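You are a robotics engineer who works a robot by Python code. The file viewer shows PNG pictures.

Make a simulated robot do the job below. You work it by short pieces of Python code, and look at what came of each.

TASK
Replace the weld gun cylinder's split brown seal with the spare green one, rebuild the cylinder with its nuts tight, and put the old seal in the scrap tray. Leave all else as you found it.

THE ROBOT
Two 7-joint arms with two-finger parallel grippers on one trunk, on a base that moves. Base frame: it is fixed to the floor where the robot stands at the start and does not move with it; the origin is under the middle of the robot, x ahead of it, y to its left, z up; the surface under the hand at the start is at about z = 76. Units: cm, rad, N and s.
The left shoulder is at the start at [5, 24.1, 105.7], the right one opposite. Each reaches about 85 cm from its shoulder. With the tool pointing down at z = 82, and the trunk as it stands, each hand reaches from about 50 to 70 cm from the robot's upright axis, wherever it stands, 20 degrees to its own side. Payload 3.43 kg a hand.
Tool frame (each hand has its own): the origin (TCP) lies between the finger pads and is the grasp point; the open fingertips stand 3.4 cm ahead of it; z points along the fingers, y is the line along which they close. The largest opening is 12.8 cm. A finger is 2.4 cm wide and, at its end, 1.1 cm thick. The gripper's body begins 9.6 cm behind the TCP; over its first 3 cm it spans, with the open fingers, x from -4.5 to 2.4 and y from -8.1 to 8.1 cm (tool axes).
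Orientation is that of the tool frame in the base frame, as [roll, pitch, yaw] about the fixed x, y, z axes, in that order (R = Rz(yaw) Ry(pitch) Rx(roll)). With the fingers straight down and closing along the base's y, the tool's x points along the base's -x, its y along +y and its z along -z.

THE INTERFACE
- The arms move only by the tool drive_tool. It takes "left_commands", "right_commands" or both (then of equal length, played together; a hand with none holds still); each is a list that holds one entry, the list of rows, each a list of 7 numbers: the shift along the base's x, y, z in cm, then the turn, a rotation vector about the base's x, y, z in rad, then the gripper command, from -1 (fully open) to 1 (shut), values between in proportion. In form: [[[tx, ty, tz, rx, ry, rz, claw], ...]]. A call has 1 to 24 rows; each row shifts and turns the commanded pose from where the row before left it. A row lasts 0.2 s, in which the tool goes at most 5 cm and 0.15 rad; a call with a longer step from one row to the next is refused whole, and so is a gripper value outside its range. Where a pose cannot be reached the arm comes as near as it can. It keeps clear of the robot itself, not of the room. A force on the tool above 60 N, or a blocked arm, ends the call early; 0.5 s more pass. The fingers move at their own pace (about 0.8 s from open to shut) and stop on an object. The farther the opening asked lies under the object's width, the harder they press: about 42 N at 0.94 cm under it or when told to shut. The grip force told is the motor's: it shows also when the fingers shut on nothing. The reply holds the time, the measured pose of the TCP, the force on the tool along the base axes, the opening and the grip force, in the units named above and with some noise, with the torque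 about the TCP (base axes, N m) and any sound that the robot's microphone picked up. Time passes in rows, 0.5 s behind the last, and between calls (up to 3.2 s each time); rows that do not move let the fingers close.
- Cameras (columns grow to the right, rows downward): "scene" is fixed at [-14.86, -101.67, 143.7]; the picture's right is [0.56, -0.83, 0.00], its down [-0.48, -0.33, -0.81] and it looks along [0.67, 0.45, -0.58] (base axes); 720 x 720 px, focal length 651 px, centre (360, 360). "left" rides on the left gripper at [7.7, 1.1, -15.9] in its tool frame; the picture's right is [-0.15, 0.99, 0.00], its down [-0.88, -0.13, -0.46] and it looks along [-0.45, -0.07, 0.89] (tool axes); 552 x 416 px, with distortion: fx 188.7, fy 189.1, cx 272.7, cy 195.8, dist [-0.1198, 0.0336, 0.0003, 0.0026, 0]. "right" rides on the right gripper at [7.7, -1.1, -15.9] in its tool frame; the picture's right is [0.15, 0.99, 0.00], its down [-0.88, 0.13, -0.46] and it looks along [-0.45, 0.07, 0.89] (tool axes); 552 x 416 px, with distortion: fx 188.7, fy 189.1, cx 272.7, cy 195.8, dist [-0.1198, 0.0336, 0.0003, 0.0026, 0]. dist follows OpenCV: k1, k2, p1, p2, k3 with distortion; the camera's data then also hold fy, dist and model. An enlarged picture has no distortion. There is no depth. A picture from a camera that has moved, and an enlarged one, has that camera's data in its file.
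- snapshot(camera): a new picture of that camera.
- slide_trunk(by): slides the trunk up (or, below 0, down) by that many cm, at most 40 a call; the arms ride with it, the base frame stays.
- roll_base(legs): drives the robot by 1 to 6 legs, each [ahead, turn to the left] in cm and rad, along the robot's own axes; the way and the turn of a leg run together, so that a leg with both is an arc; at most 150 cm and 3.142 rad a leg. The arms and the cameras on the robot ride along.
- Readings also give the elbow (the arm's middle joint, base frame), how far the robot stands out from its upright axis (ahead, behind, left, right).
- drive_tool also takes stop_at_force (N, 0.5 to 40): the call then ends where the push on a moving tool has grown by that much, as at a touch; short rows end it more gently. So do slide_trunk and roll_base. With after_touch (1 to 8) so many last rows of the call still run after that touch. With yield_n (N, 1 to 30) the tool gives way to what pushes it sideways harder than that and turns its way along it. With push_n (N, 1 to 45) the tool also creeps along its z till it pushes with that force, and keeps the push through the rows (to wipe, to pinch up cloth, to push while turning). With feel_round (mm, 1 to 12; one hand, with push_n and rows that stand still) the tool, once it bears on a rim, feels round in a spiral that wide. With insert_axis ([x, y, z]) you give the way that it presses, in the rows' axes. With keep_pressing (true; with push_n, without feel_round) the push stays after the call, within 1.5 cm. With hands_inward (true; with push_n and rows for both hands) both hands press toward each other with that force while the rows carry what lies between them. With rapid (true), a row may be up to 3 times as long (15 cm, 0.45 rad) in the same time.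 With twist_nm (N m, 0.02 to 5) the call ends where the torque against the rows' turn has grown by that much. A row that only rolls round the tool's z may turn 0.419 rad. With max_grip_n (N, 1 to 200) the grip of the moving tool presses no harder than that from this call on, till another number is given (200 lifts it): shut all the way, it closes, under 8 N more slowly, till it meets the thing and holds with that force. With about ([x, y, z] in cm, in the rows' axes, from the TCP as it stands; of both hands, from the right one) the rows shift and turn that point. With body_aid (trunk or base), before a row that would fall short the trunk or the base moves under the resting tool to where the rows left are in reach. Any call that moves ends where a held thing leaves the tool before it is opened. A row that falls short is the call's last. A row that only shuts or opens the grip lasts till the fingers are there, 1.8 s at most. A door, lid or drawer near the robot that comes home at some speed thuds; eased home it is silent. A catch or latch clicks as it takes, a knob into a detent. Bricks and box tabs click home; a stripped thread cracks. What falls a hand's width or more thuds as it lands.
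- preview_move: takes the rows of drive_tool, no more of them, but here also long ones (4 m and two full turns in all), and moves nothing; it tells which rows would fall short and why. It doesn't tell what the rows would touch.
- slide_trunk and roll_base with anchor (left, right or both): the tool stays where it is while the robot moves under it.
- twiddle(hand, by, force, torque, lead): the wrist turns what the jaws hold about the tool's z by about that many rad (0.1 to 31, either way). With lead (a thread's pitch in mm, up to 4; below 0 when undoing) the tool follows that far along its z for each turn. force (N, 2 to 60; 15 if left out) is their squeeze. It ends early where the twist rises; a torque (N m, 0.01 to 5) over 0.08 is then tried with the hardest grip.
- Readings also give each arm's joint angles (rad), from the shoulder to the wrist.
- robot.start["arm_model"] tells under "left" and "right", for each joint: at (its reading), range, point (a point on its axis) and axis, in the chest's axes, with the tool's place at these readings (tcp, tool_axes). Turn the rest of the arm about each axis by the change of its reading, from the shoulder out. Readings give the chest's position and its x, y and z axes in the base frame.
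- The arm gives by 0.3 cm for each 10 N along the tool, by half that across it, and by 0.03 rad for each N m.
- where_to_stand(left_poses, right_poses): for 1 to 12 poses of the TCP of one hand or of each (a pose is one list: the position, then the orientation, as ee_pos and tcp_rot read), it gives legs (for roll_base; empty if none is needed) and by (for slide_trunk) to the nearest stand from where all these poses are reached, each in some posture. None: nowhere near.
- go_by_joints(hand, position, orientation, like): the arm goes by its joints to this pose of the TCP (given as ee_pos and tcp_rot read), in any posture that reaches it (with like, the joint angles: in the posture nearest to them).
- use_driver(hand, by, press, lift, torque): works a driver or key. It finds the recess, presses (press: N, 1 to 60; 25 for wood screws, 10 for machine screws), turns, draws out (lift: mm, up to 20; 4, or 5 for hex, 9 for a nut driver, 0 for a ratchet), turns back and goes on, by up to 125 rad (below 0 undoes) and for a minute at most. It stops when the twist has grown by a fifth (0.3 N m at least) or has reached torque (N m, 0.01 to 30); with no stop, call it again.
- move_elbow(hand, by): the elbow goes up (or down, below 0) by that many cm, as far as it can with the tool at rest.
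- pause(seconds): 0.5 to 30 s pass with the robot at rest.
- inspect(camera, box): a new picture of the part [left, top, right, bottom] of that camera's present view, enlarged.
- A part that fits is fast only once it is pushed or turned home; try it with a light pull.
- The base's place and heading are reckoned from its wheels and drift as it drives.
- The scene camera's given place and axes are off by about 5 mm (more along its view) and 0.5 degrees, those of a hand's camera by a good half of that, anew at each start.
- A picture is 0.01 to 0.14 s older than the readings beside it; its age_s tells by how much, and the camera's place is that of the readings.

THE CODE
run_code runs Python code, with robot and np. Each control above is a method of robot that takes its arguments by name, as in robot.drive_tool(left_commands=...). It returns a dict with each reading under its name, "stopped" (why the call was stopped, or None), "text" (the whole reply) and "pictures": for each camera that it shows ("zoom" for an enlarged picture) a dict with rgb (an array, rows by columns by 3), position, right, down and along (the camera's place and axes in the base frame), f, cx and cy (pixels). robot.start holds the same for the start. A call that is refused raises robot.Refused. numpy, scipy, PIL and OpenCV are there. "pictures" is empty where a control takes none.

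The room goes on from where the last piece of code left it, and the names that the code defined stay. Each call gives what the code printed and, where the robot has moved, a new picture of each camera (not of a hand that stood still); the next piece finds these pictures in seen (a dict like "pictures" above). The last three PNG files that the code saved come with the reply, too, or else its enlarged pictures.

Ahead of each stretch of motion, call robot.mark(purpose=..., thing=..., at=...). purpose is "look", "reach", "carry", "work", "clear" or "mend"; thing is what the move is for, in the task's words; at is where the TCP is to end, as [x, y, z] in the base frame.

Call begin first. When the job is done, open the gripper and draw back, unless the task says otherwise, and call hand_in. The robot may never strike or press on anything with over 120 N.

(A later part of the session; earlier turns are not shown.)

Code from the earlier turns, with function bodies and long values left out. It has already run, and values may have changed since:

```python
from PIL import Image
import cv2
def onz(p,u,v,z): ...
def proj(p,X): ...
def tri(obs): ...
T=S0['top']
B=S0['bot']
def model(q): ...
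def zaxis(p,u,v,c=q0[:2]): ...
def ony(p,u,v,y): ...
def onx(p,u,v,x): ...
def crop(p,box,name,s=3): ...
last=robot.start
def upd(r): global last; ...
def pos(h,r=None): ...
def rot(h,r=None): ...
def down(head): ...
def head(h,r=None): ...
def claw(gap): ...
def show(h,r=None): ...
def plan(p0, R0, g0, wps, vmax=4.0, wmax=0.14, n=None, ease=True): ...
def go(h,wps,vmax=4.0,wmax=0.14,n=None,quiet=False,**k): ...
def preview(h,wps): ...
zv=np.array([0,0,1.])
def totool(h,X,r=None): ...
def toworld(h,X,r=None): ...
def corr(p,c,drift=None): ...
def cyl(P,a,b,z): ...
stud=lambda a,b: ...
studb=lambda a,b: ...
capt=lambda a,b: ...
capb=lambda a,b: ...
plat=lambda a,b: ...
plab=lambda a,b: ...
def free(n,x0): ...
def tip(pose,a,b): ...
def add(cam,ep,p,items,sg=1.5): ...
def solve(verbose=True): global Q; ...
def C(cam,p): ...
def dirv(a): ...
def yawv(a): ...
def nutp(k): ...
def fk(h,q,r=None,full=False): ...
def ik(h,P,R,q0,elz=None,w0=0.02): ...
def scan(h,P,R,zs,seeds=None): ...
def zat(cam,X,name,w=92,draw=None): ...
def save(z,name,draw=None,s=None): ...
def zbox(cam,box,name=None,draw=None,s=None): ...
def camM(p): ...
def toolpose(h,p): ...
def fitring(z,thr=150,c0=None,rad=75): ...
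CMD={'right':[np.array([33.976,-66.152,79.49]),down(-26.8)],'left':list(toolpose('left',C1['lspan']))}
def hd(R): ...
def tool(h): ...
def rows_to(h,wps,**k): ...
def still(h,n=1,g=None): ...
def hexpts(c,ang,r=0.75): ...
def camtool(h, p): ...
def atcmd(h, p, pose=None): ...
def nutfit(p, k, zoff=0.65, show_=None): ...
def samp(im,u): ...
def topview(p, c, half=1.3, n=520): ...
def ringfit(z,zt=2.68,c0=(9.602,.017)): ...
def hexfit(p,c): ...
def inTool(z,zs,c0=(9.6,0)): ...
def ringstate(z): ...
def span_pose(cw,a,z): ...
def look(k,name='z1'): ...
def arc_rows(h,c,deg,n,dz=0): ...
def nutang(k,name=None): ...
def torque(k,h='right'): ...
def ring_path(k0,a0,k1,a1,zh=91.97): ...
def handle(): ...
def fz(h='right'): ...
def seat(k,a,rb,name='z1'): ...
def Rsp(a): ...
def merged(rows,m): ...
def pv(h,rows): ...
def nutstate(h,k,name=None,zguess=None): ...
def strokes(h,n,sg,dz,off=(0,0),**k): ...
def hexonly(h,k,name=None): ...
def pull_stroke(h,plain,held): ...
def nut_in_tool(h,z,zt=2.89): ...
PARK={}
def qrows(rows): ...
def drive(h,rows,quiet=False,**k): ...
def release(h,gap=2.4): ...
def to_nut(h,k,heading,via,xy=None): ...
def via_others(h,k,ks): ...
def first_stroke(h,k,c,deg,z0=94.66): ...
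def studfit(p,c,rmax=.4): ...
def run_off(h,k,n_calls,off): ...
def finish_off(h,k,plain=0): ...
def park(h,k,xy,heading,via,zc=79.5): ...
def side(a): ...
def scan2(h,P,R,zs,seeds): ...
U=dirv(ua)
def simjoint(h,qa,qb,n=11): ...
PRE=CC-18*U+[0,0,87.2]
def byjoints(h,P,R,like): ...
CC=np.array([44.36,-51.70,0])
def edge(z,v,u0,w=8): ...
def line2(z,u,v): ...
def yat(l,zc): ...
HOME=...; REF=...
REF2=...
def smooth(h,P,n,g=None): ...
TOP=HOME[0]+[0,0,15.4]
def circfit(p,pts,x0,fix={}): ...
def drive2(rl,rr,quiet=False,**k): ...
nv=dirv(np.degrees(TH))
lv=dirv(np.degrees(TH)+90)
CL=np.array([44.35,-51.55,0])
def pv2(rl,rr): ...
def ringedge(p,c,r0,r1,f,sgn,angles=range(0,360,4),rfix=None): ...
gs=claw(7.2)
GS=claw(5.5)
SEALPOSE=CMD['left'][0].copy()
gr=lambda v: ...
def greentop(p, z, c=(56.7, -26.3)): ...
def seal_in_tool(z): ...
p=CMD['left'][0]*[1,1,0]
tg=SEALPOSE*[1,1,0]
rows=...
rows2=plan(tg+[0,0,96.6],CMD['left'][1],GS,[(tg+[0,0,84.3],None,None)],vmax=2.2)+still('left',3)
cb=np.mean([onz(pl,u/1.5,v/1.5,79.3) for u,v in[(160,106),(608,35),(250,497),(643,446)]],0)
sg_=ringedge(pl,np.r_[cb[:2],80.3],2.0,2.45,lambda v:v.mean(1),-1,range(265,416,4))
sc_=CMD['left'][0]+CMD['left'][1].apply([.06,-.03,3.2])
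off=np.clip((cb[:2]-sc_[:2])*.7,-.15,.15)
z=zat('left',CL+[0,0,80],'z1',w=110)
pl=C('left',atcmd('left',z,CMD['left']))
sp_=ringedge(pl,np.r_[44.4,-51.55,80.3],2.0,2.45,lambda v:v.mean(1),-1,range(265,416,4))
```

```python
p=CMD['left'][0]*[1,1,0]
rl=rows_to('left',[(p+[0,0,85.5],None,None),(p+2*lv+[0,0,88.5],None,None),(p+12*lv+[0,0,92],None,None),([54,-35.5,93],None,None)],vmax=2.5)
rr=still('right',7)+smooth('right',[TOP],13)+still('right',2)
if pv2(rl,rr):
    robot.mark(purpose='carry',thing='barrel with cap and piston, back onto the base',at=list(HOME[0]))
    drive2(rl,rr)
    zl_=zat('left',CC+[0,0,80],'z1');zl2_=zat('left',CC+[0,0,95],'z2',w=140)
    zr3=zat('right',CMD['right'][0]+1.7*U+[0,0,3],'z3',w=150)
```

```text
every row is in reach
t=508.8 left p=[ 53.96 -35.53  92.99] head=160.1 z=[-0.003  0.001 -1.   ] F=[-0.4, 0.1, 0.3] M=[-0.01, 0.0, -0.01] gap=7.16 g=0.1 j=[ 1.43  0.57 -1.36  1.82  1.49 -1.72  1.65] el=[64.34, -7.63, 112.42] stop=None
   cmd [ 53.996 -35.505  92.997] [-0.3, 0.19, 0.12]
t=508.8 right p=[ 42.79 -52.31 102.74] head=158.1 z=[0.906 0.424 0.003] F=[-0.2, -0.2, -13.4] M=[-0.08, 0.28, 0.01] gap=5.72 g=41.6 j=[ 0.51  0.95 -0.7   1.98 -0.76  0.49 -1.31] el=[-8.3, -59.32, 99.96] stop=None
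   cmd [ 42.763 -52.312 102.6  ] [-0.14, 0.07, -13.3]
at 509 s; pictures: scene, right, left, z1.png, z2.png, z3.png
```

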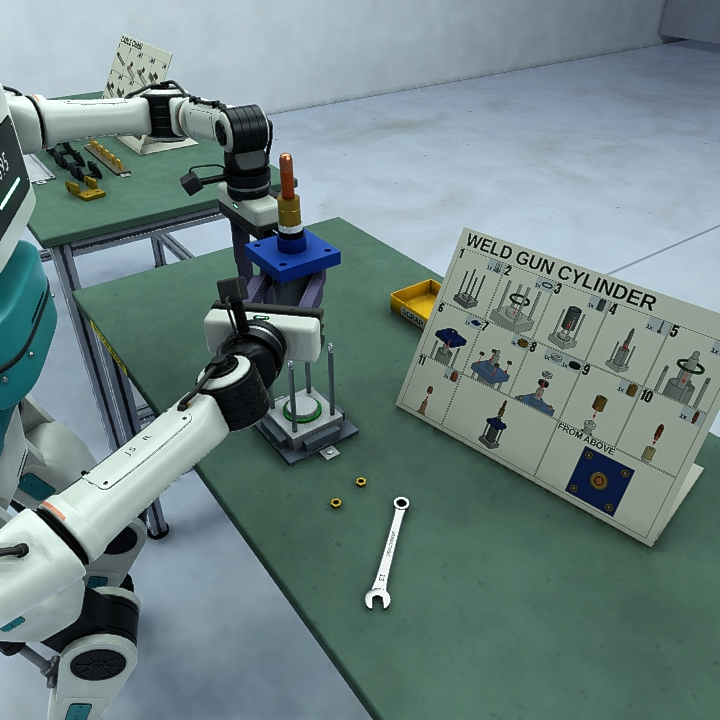

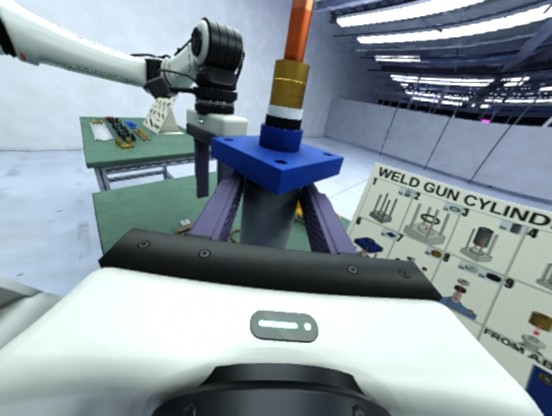

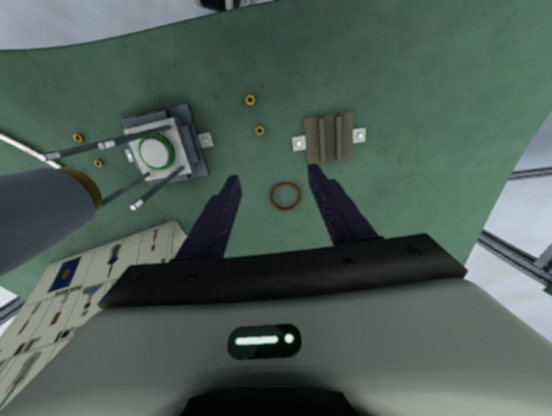

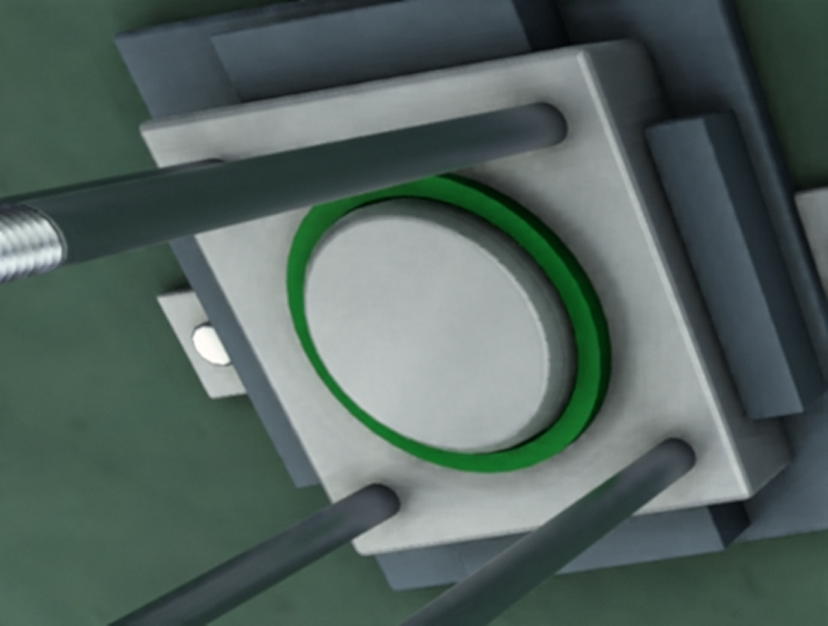

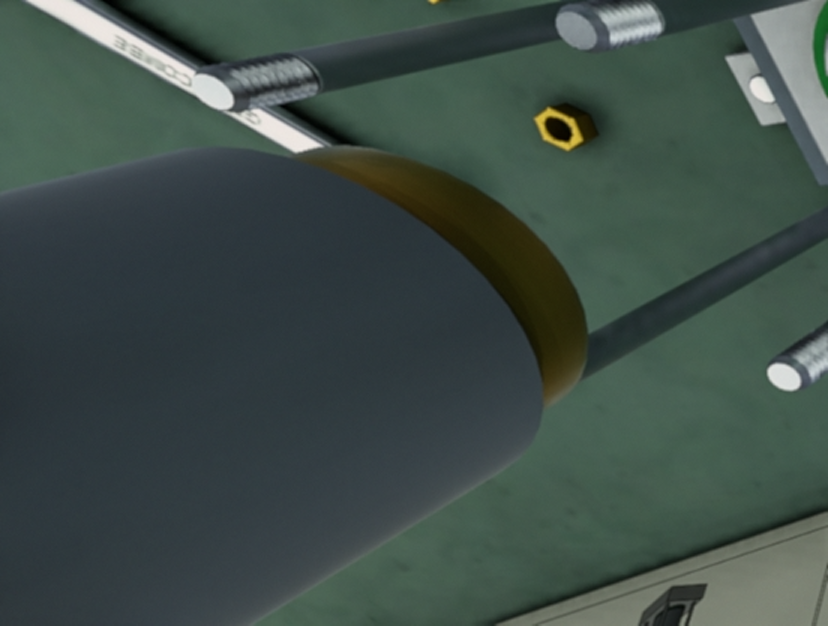

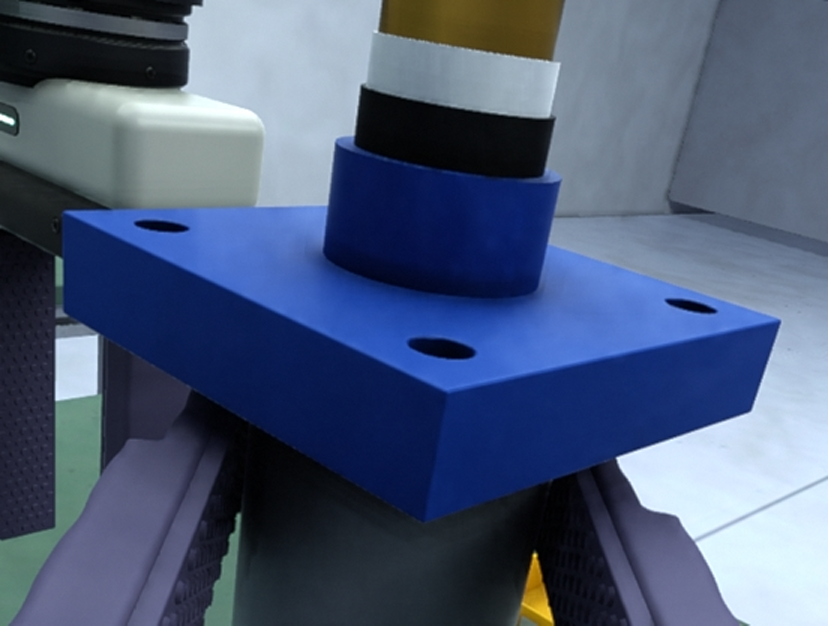

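```python
def rewarp(a,b):  # picture b resampled into zoom a's pixels (same camera)
    k=b['f']/a['f'];M=np.array([[k,0,b['cx']-k*a['cx']],[0,k,b['cy']-k*a['cy']]]);return cv2.warpAffine(b['rgb'],M,a['rgb'].shape[1::-1],flags=cv2.WARP_INVERSE_MAP|cv2.INTER_CUBIC)
def edges2(a,b,name):
    A=a['rgb'];Bw=rewarp(a,b);im=np.dstack([A[...,2],Bw[...,2],Bw[...,2]]);Image.fromarray(cv2.resize(im,None,fx=1.5,fy=1.5,interpolation=cv2.INTER_CUBIC)).save(name+'.png')
edges2(zr3,REF2['r'],'z1')
rows=smooth('right',[HOME[0]*[1,1,0]+[0,0,94.1]],10)+still('right',3)
drive('right',rows,stop_at_force=6)
zr4=zat('right',CC+[0,0,92.5],'z2',w=150);zs_=zat('scene',CC+[0,0,93],'z3')
```

```text
t=513.2 right p=[ 42.74 -52.36  94.13] head=156.0 z=[0.906 0.423 0.001] F=[-0.4, 0.4, -12.8] M=[-0.11, 0.2, 0.0] gap=5.72 g=41.8 j=[ 0.32  0.82 -0.63  1.82 -0.74  0.6  -1.56] el=[-8.16, -55.9, 95.51] stop=None
   cmd [ 42.763 -52.312  94.1  ] 180.0 cam [ 42.792 -52.233  94.174] 166.48 meanF [-0.23, -0.26, -13.44]
at 513 s; pictures: scene, right, z1.png, z2.png, z3.png
```

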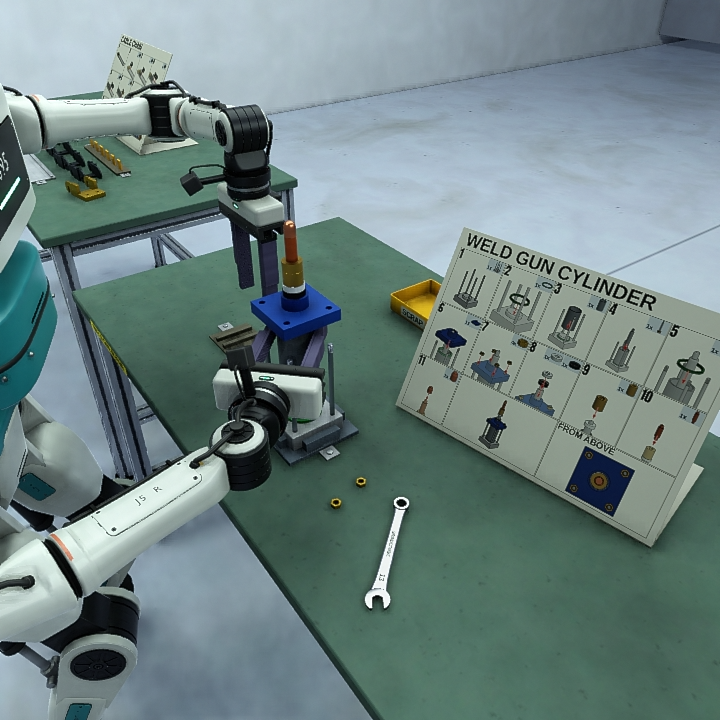

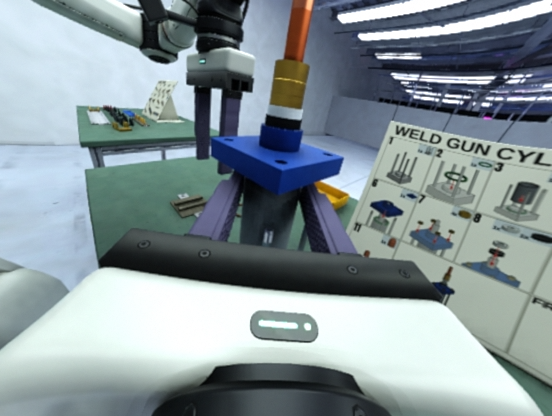

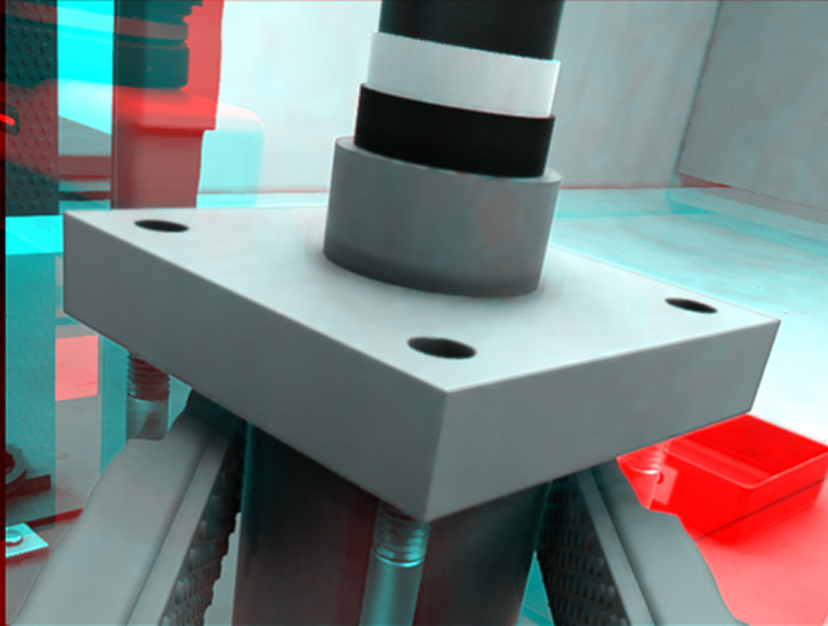

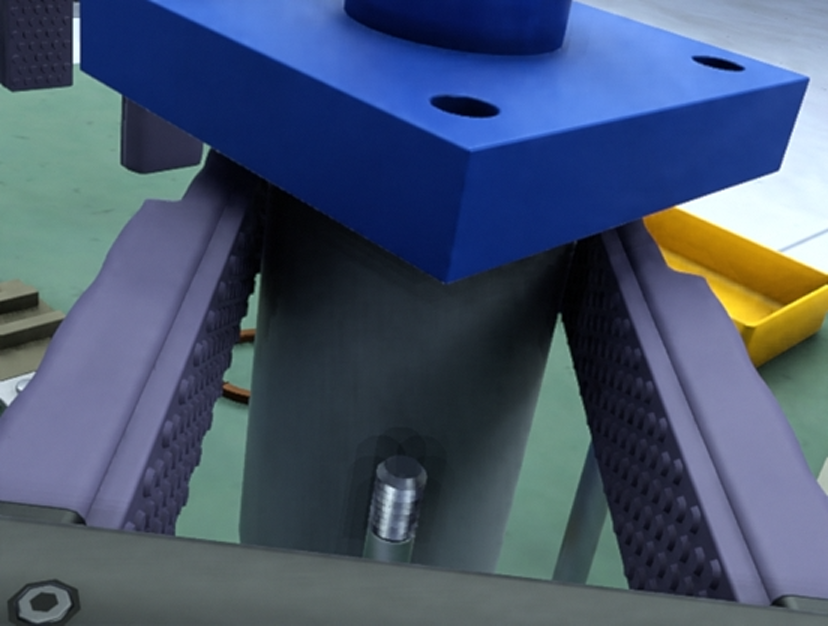

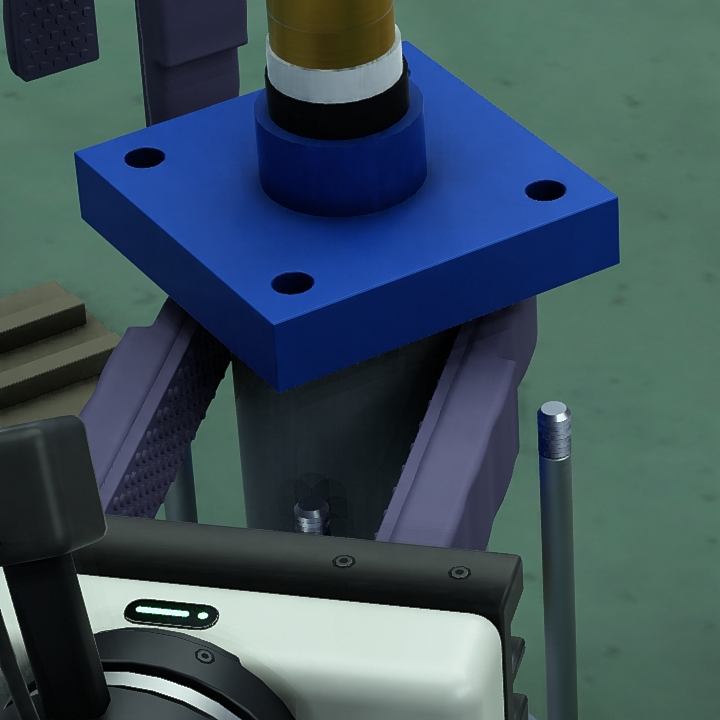

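```python
rows=smooth('right',[HOME[0]*[1,1,0]+[0,0,90.45]],9)+still('right',3)
drive('right',rows,stop_at_force=5)
zr4=zat('right',CC+[0,0,93],None,w=150);zs_=zat('scene',CC+[0,0,93],None);zl_=zat('left',CC+[0,0,93],None,w=150)
edges2(zr4,REF2['r'],'z1');edges2(zs_,REF2['s'],'z2');zl3=zat('left',CC+[0,0,81],'z3')
```

```text
t=515.9 right p=[ 42.77 -52.3   90.37] head=152.5 z=[0.906 0.424 0.002] F=[0.8, 1.0, -13.3] M=[-0.13, 0.2, -0.02] gap=5.72 g=41.6 j=[ 0.27  0.75 -0.62  1.73 -0.73  0.66 -1.67] el=[-7.51, -54.35, 93.4] stop=None
   cmd [ 42.763 -52.312  90.45 ] 180.0 cam [ 42.698 -52.212  90.416] 136.48 meanF [0.12, -0.26, -13.57]
at 516 s; pictures: scene, right, z1.png, z2.png, z3.png
```

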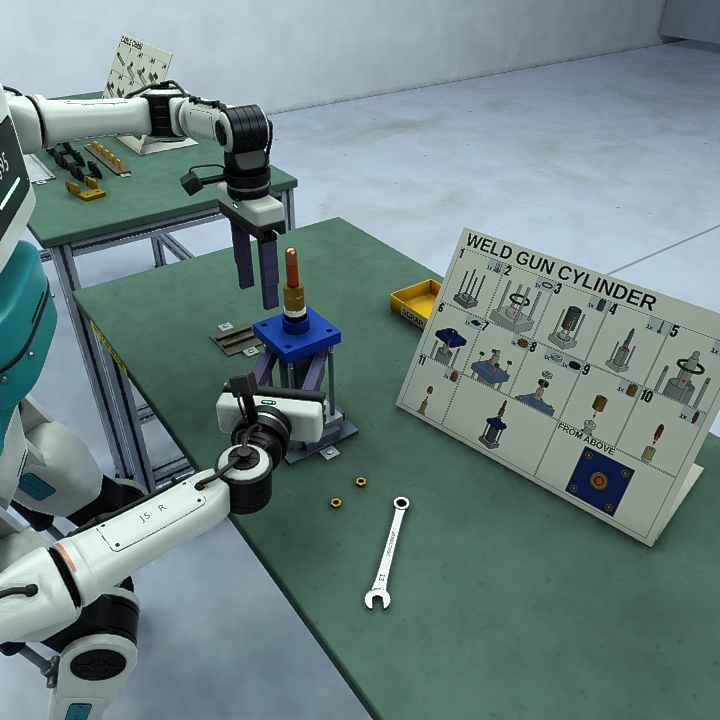

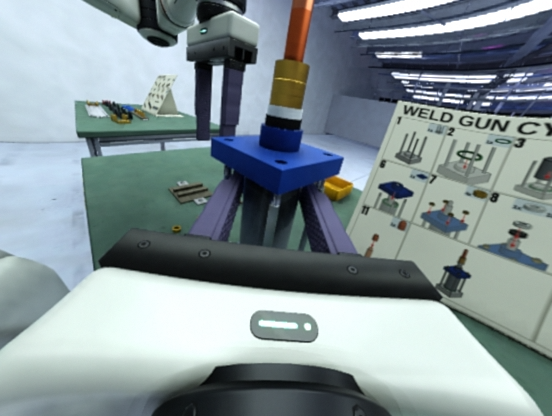

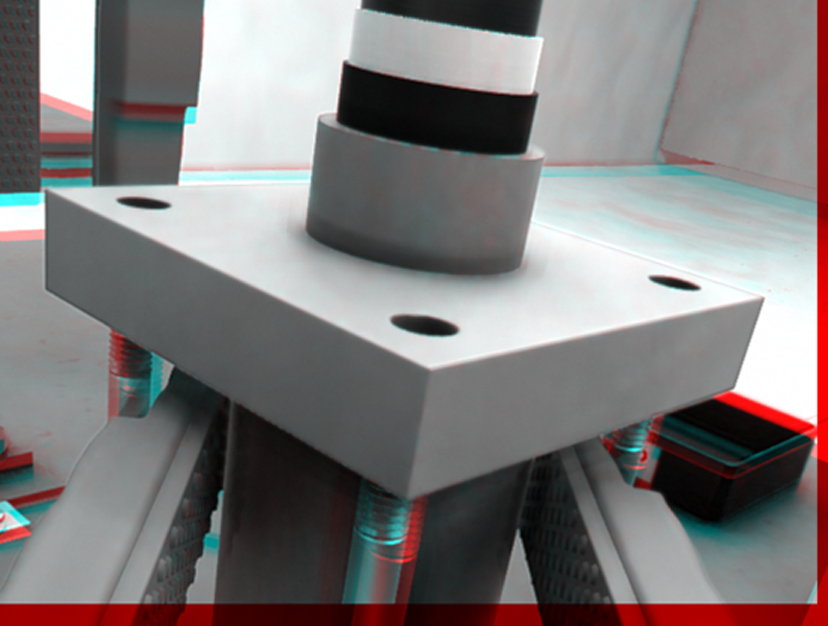

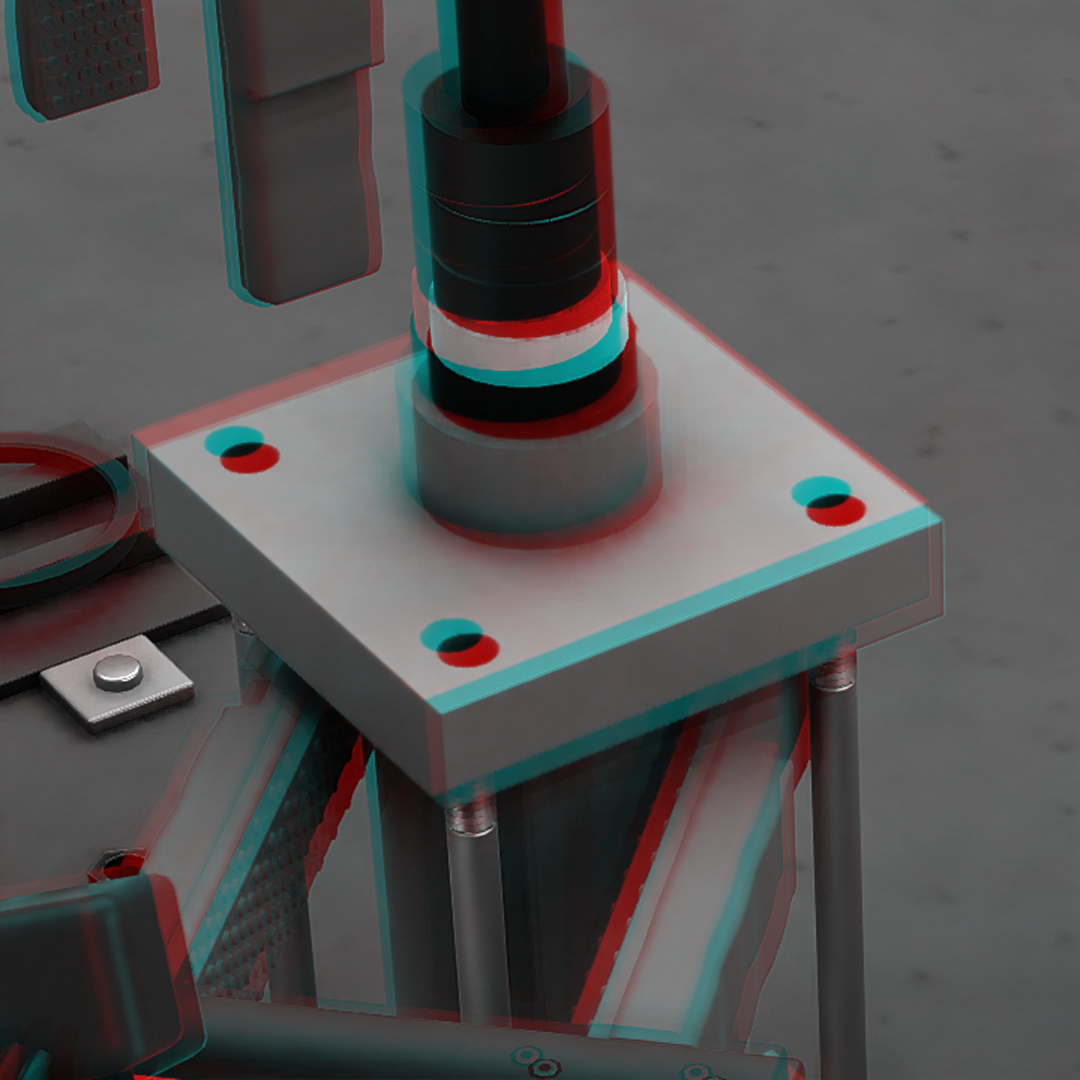

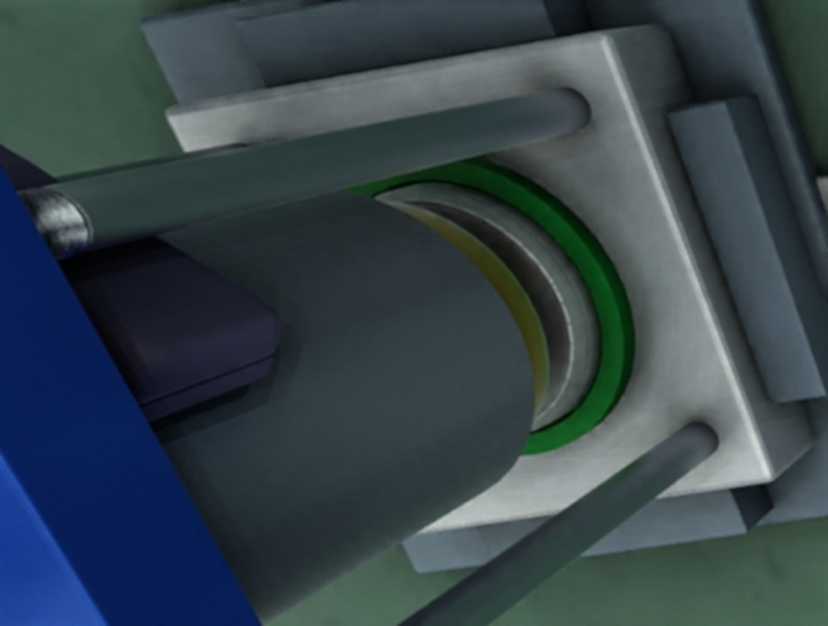

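```python
def hole(p,c):
    im=p['rgb'].astype(float)[...,2];u=proj(p,c)[0];rad=np.linalg.norm(proj(p,c+p['right'])[0]-u)*.9
    Y,X=np.mgrid[:im.shape[0],:im.shape[1]];near=np.hypot(X-u[0],Y-u[1])<rad;m=(im<np.median(im[near])*.5)&near
    n,lab,st,ce=cv2.connectedComponentsWithStats(m.astype(np.uint8));i=1+np.argmax(st[1:,4]);return ce[i]
def rod_az(p,c,zs):
    # bearing of a rod's axis from its two edges
    im=p['rgb'].astype(float);v=np.r_[c[:2]-p['position'][:2],0];D=np.linalg.norm(v);v/=D;s_=np.cross(zv,v);t=np.arange(-.9,.9,.005)
    g=np.mean([np.abs(np.gradient(samp(im,proj(p,np.r_[c[:2],z_]+t[:,None]*s_)),axis=0)).sum(1) for z_ in zs],0)
    w=int(.77/.005);sc=np.array([g[i-2:i+3].max()*g[i+w-2:i+w+3].max() for i in range(3,len(t)-w-3)]);i=3+int(np.argmax(np.convolve(sc,np.ones(5),'same')))
    return np.r_[c[:2],0]+(t[i]+.385)*s_,s_
def misfit(p,k,zc,zs):
    c=nutp(k);h=onz(p,*hole(p,np.r_[c[:2],zc]),zc);a,s_=rod_az(p,c,zs);return round(float((h-a)@s_),3),s_[:2].round(2)
def report(zr,zs,zl,zc,cmd):
    pr=C('right',atcmd('right',zr,cmd));ps=C('scene',zs);pl=C('left',atcmd('left',zl,CMD['left']))
    for nm,p,ks,zz in(('right',pr,'A',np.arange(89,90.2,.2)),('scene',ps,'AD',np.arange(88.8,90.2,.2)),('left',pl,'BC',np.arange(85,89,.4))):
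        for k in ks:
            try: print(nm,k,misfit(p,k,zc,zz))
            except Exception as e: print(nm,k,'fail',e)
print('now');report(zr4,zs_,zl_,94.3,CMD['right'])
print('lift-off');report(REF2['r'],REF2['s'],REF2['l'],94.05,REF2['cmd'])
save(zl_,'z1')
```

```text
now
right A (0.084, array([-0.34,  0.94]))
scene A (0.09, array([-0.67,  0.75]))
scene D (0.088, array([-0.61,  0.8 ]))
left B (-0.067, array([ 0.96, -0.29]))
left C (-0.024, array([1.  , 0.08]))
lift-off
right A (-0.108, array([-0.34,  0.94]))
scene A (-0.142, array([-0.67,  0.75]))
scene D (-0.133, array([-0.61,  0.8 ]))
left B (0.125, array([ 0.96, -0.29]))
left C (0.16, array([1.  , 0.08]))
at 516 s; pictures: z1.png
```

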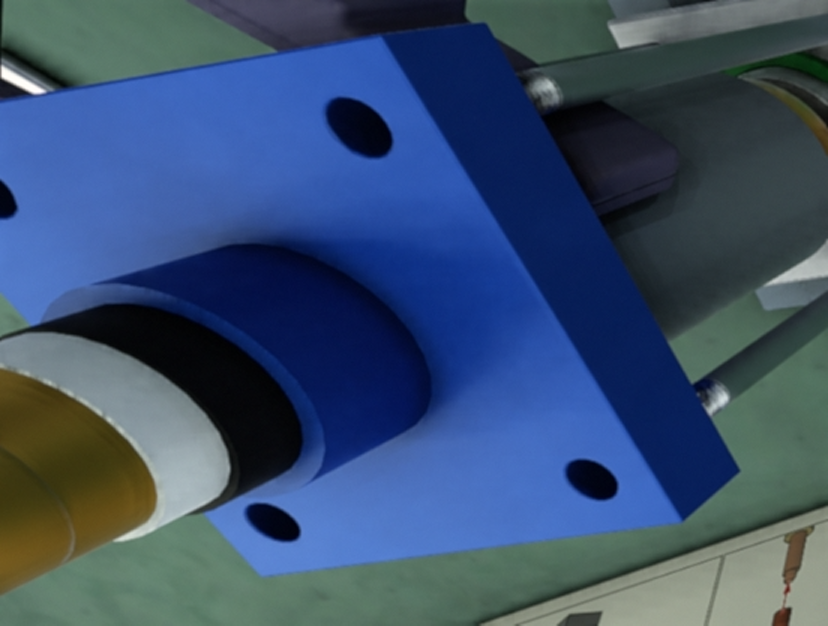

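```python
robot.mark(purpose='work',thing='set barrel, piston and cap home',at=list(HOME[0]))
def st_(): print(CMD['right'][0].round(2),pos('right'),last.get('right_mean force'),last['right_force'],last['right_moment'],last['right_finger_gap'],last['stopped'])
drive('right',[[.02,-.05,-.1,0,0,0,1]]+[[0,0,-.15,0,0,0,1]]*4+still('right',2),stop_at_force=4,quiet=True);st_()
if not last['stopped']:
    drive('right',[[0,0,-.15,0,0,0,1]]*5+still('right',2),stop_at_force=12,quiet=True);st_()
    if not last['stopped'] and fz()<-4.5:
        drive('right',[[0,0,-.2,0,0,0,1]]*4+still('right',2),stop_at_force=5,quiet=True);st_()
zs_=zat('scene',CC+[0,0,92],'z1');zl3=zat('left',CC+[0,0,81],'z2')
```

```text
[ 42.78 -52.36  89.75] [ 42.75 -52.44  89.67] [0.2, -0.15, -13.34] [0.2, -0.1, -13.2] [-0.15, 0.19, 0.0] 5.72 None
[ 42.78 -52.36  89.  ] [ 42.69 -52.37  89.27] [0.09, -0.83, -5.49] [2.0, -0.1, -5.5] [0.02, 0.12, -0.03] 5.72 None
[ 42.78 -52.36  88.2 ] [ 42.82 -52.27  88.39] [1.19, -1.51, -5.38] [0.7, -1.8, -5.9] [-0.06, 0.1, -0.01] 5.72 None
at 521 s; pictures: scene, right, z1.png, z2.png
```

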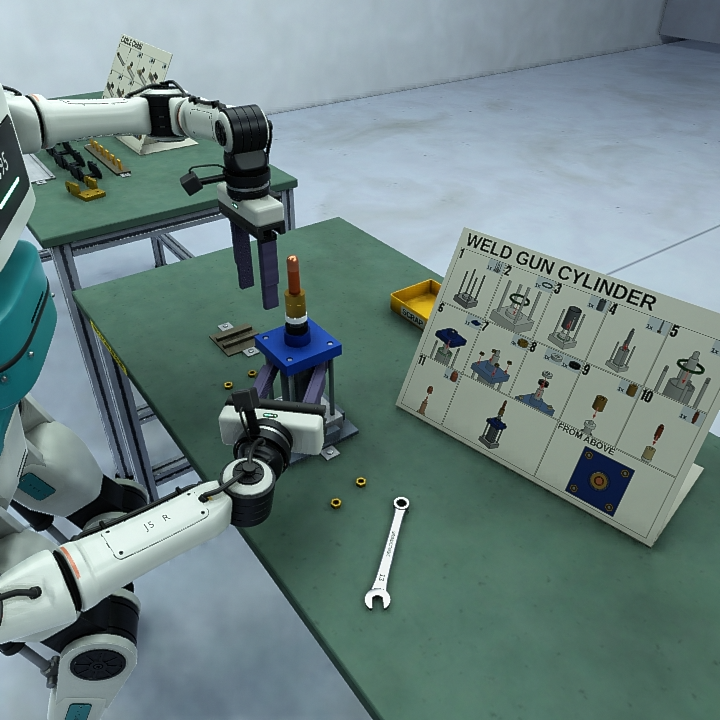

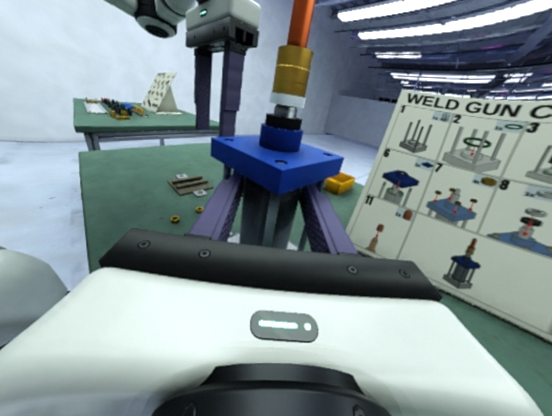

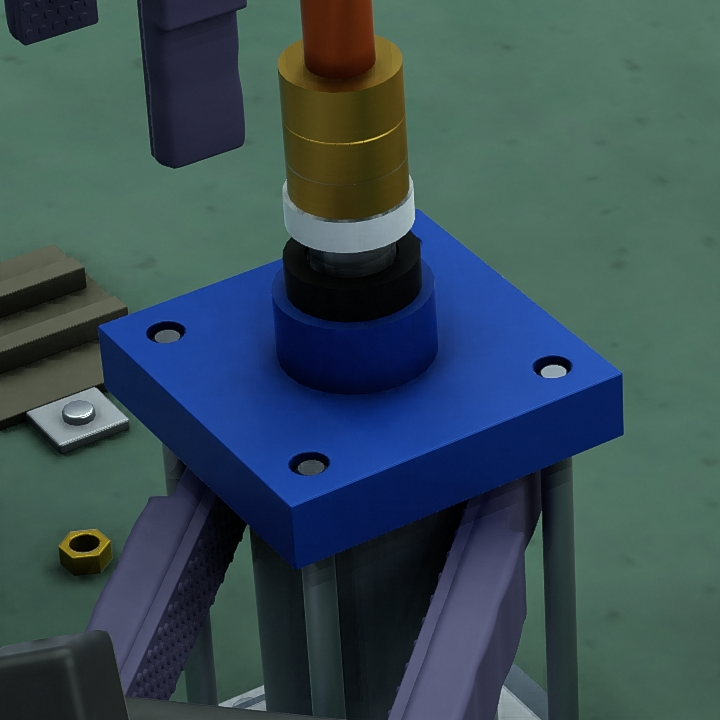

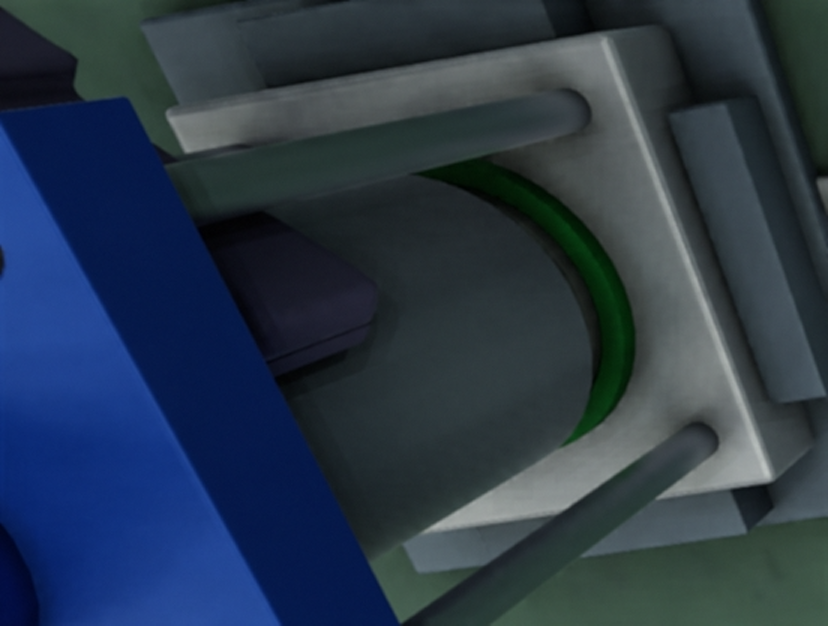

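```python
drive('right',[[-.02,.03,-.2,0,0,0,1]]+[[0,0,-.2,0,0,0,1]]*3+[[0,0,-.1,0,0,0,1]]*6+still('right',2),stop_at_force=16,quiet=True);st_()
zs_=zat('scene',CC+[0,0,92],None);edges2(zs_,REF['s'],'z1');zl3=zat('left',CC+[0,0,80],'z2');zr4=zat('right',CC+[0,0,91],'z3',w=150)
```

```text
[ 42.76 -52.33  86.8 ] [ 42.81 -52.43  87.24] [-0.48, 0.03, 2.54] [-1.4, -0.4, 2.6] [0.03, 0.24, -0.02] 5.72 None
at 523 s; pictures: scene, right, z1.png, z2.png, z3.png
```

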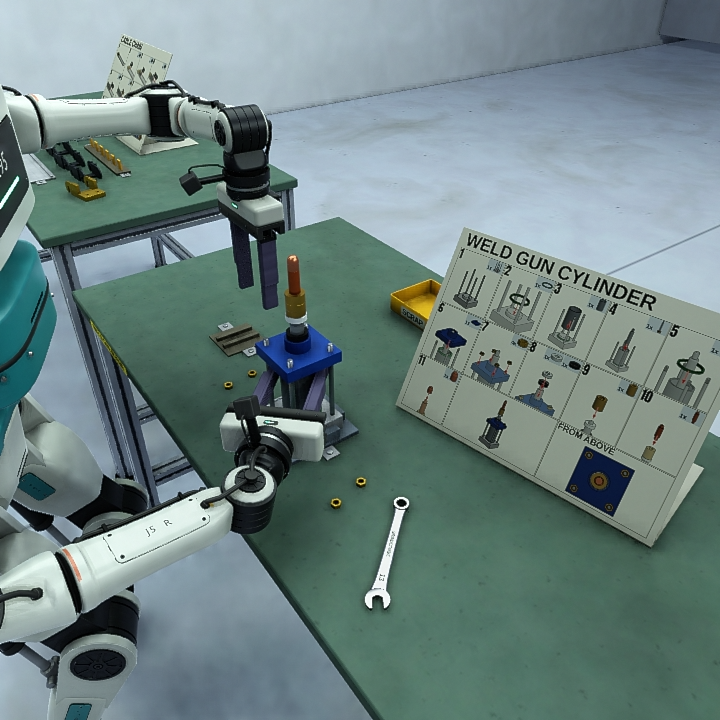

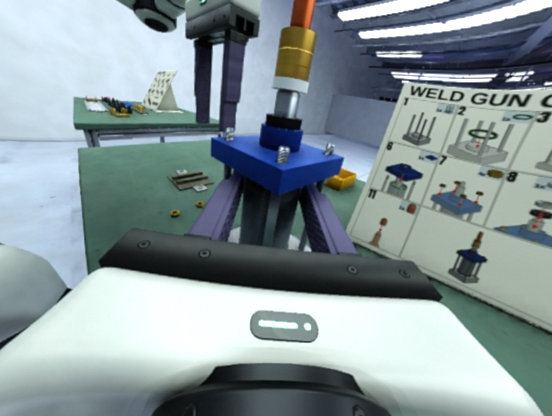

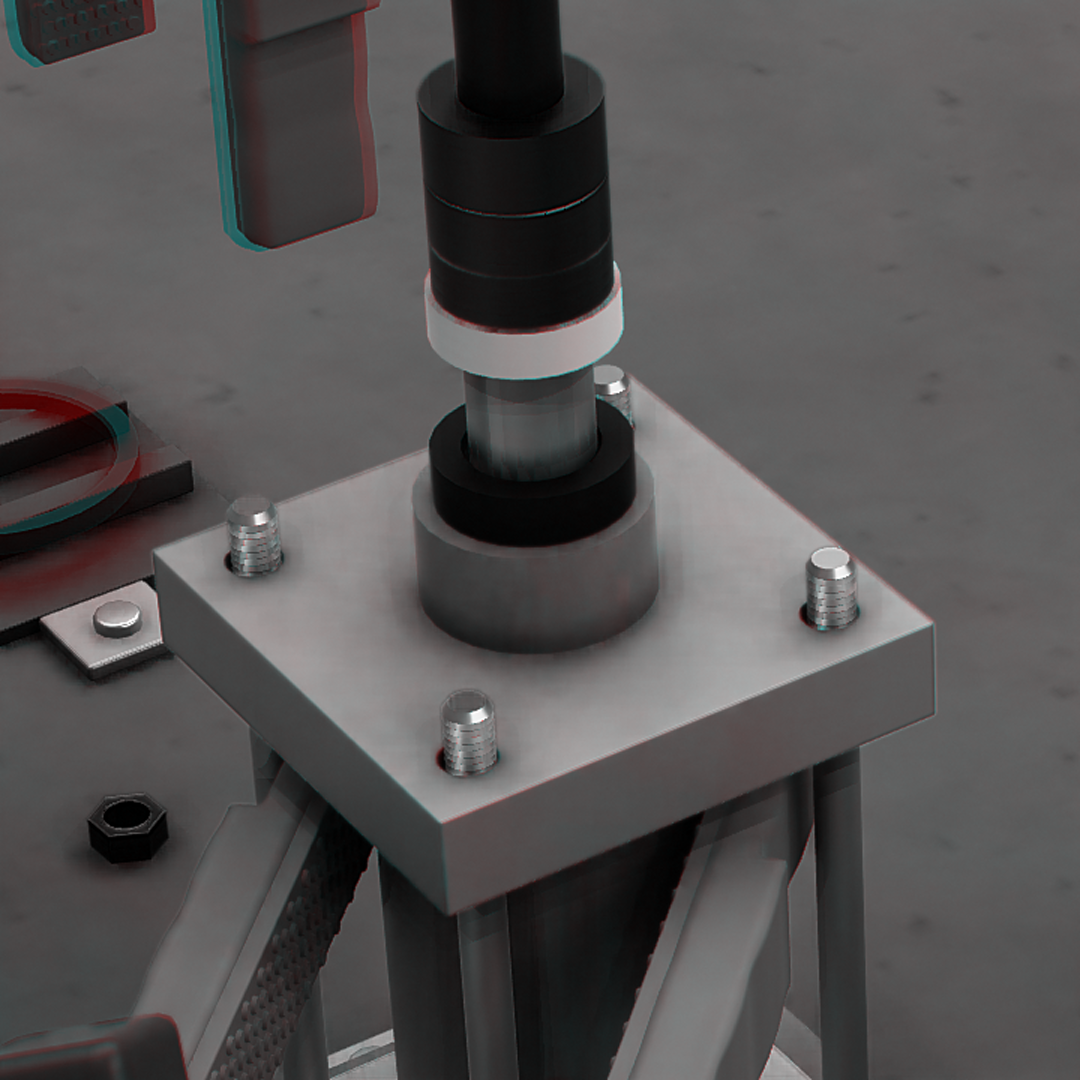

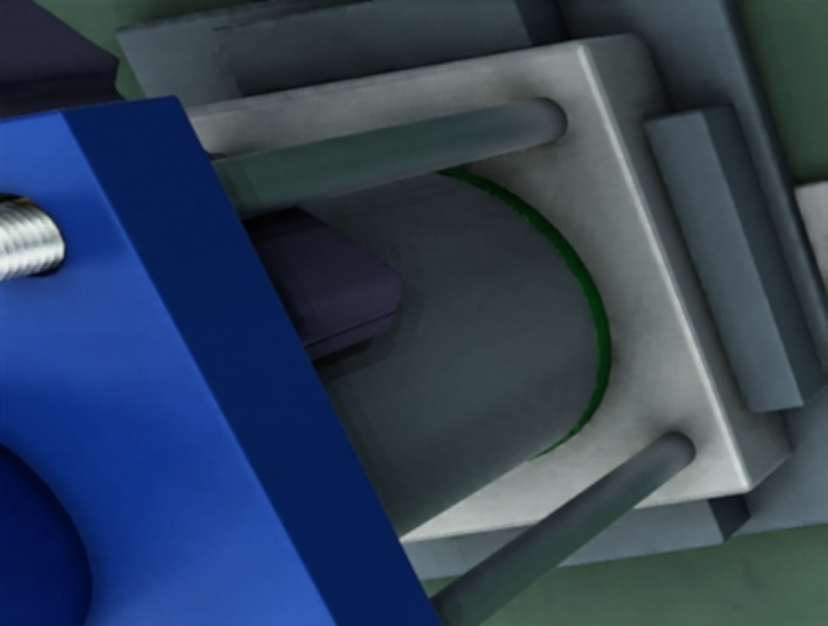

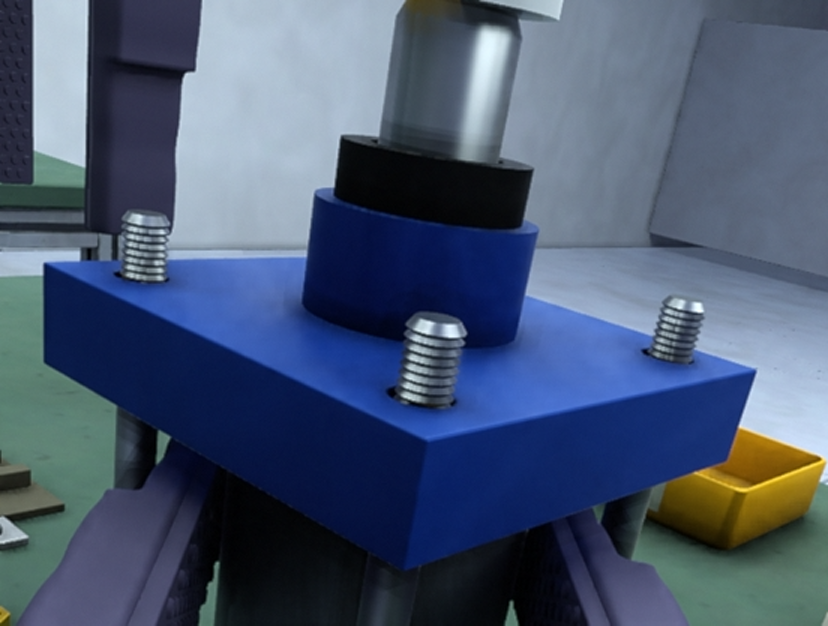

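```python
robot.mark(purpose='clear',thing='barrel',at=list(PRE))
gb=claw(6.08)
drive('right',[[0,0,.38,0,0,0,1],[0,0,0,0,0,0,gb],[0,0,0,0,0,0,gb]],quiet=True);st_()
drive('right',[[*(-.5*U),0,0,0,gb]]*5,stop_at_force=8,quiet=True);st_()
if not last['stopped']:
    pa=PARK['A']['p']*[1,1,0]
    rr=rows_to('right',[(CC-11*U+[0,0,87.2],None,gb),(PRE,None,claw(2.4))],vmax=2.5)
    rl=rows_to('left',[(pa+[0,0,84],down(110),claw(2.4)),(pa+[0,0,80.7],None,None)],vmax=2.8)+still('left',2,claw(2.4))
    if pv2(rl,rr):
        robot.mark(purpose='reach',thing='nut A',at=list(pa+[0,0,79.5]))
        drive2(rl,rr)
        z=zat('left',pa+[0,0,76.6],'z1');pc=C('left',atcmd('left',z,CMD['left']));print(hexfit(pc,pa+[0,0,76.65]))
        a=zbox('scene',[235,245,365,375]);edges2(a,T,'z2');b=zbox('scene',[240,350,365,475]);edges2(b,B,'z3')
```

```text
[ 42.76 -52.33  87.18] [ 42.81 -52.43  87.24] [0.18, 0.08, 0.09] [0.5, 0.1, 0.8] [-0.02, -0.02, -0.02] 6.12 None
[ 40.5  -53.39  87.18] [ 40.59 -53.52  87.2 ] None [0.2, -0.5, 0.7] [0.02, 0.04, -0.01] 6.12 None
every row is in reach
t=528.9 left p=[ 45.4  -34.73  80.88] head=109.7 z=[-0.001  0.004 -1.   ] F=[-0.1, -0.4, -0.3] M=[-0.02, 0.02, -0.02] gap=2.34 g=0.0 j=[ 1.27  0.45 -1.6   1.92  1.26 -1.51  1.02] el=[62.35, -10.17, 106.86] stop=None
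   cmd [ 45.296 -34.805  80.697] [0.37, -0.27, -0.14]
t=528.9 right p=[ 28.08 -59.38  87.32] head=100.4 z=[ 0.904  0.427 -0.001] F=[0.4, 0.2, 0.5] M=[0.02, -0.03, -0.01] gap=2.38 g=0.1 j=[-0.08  0.97 -0.3   1.6  -0.46  1.04 -1.93] el=[-16.23, -53.03, 97.38] stop=None
   cmd [ 28.043 -59.322  87.2  ] [0.09, -0.12, 0.17]
[ 45.177 -34.861   0.644  49.882   0.003]
at 529 s; pictures: scene, right, left, z1.png, z2.png, z3.png
```

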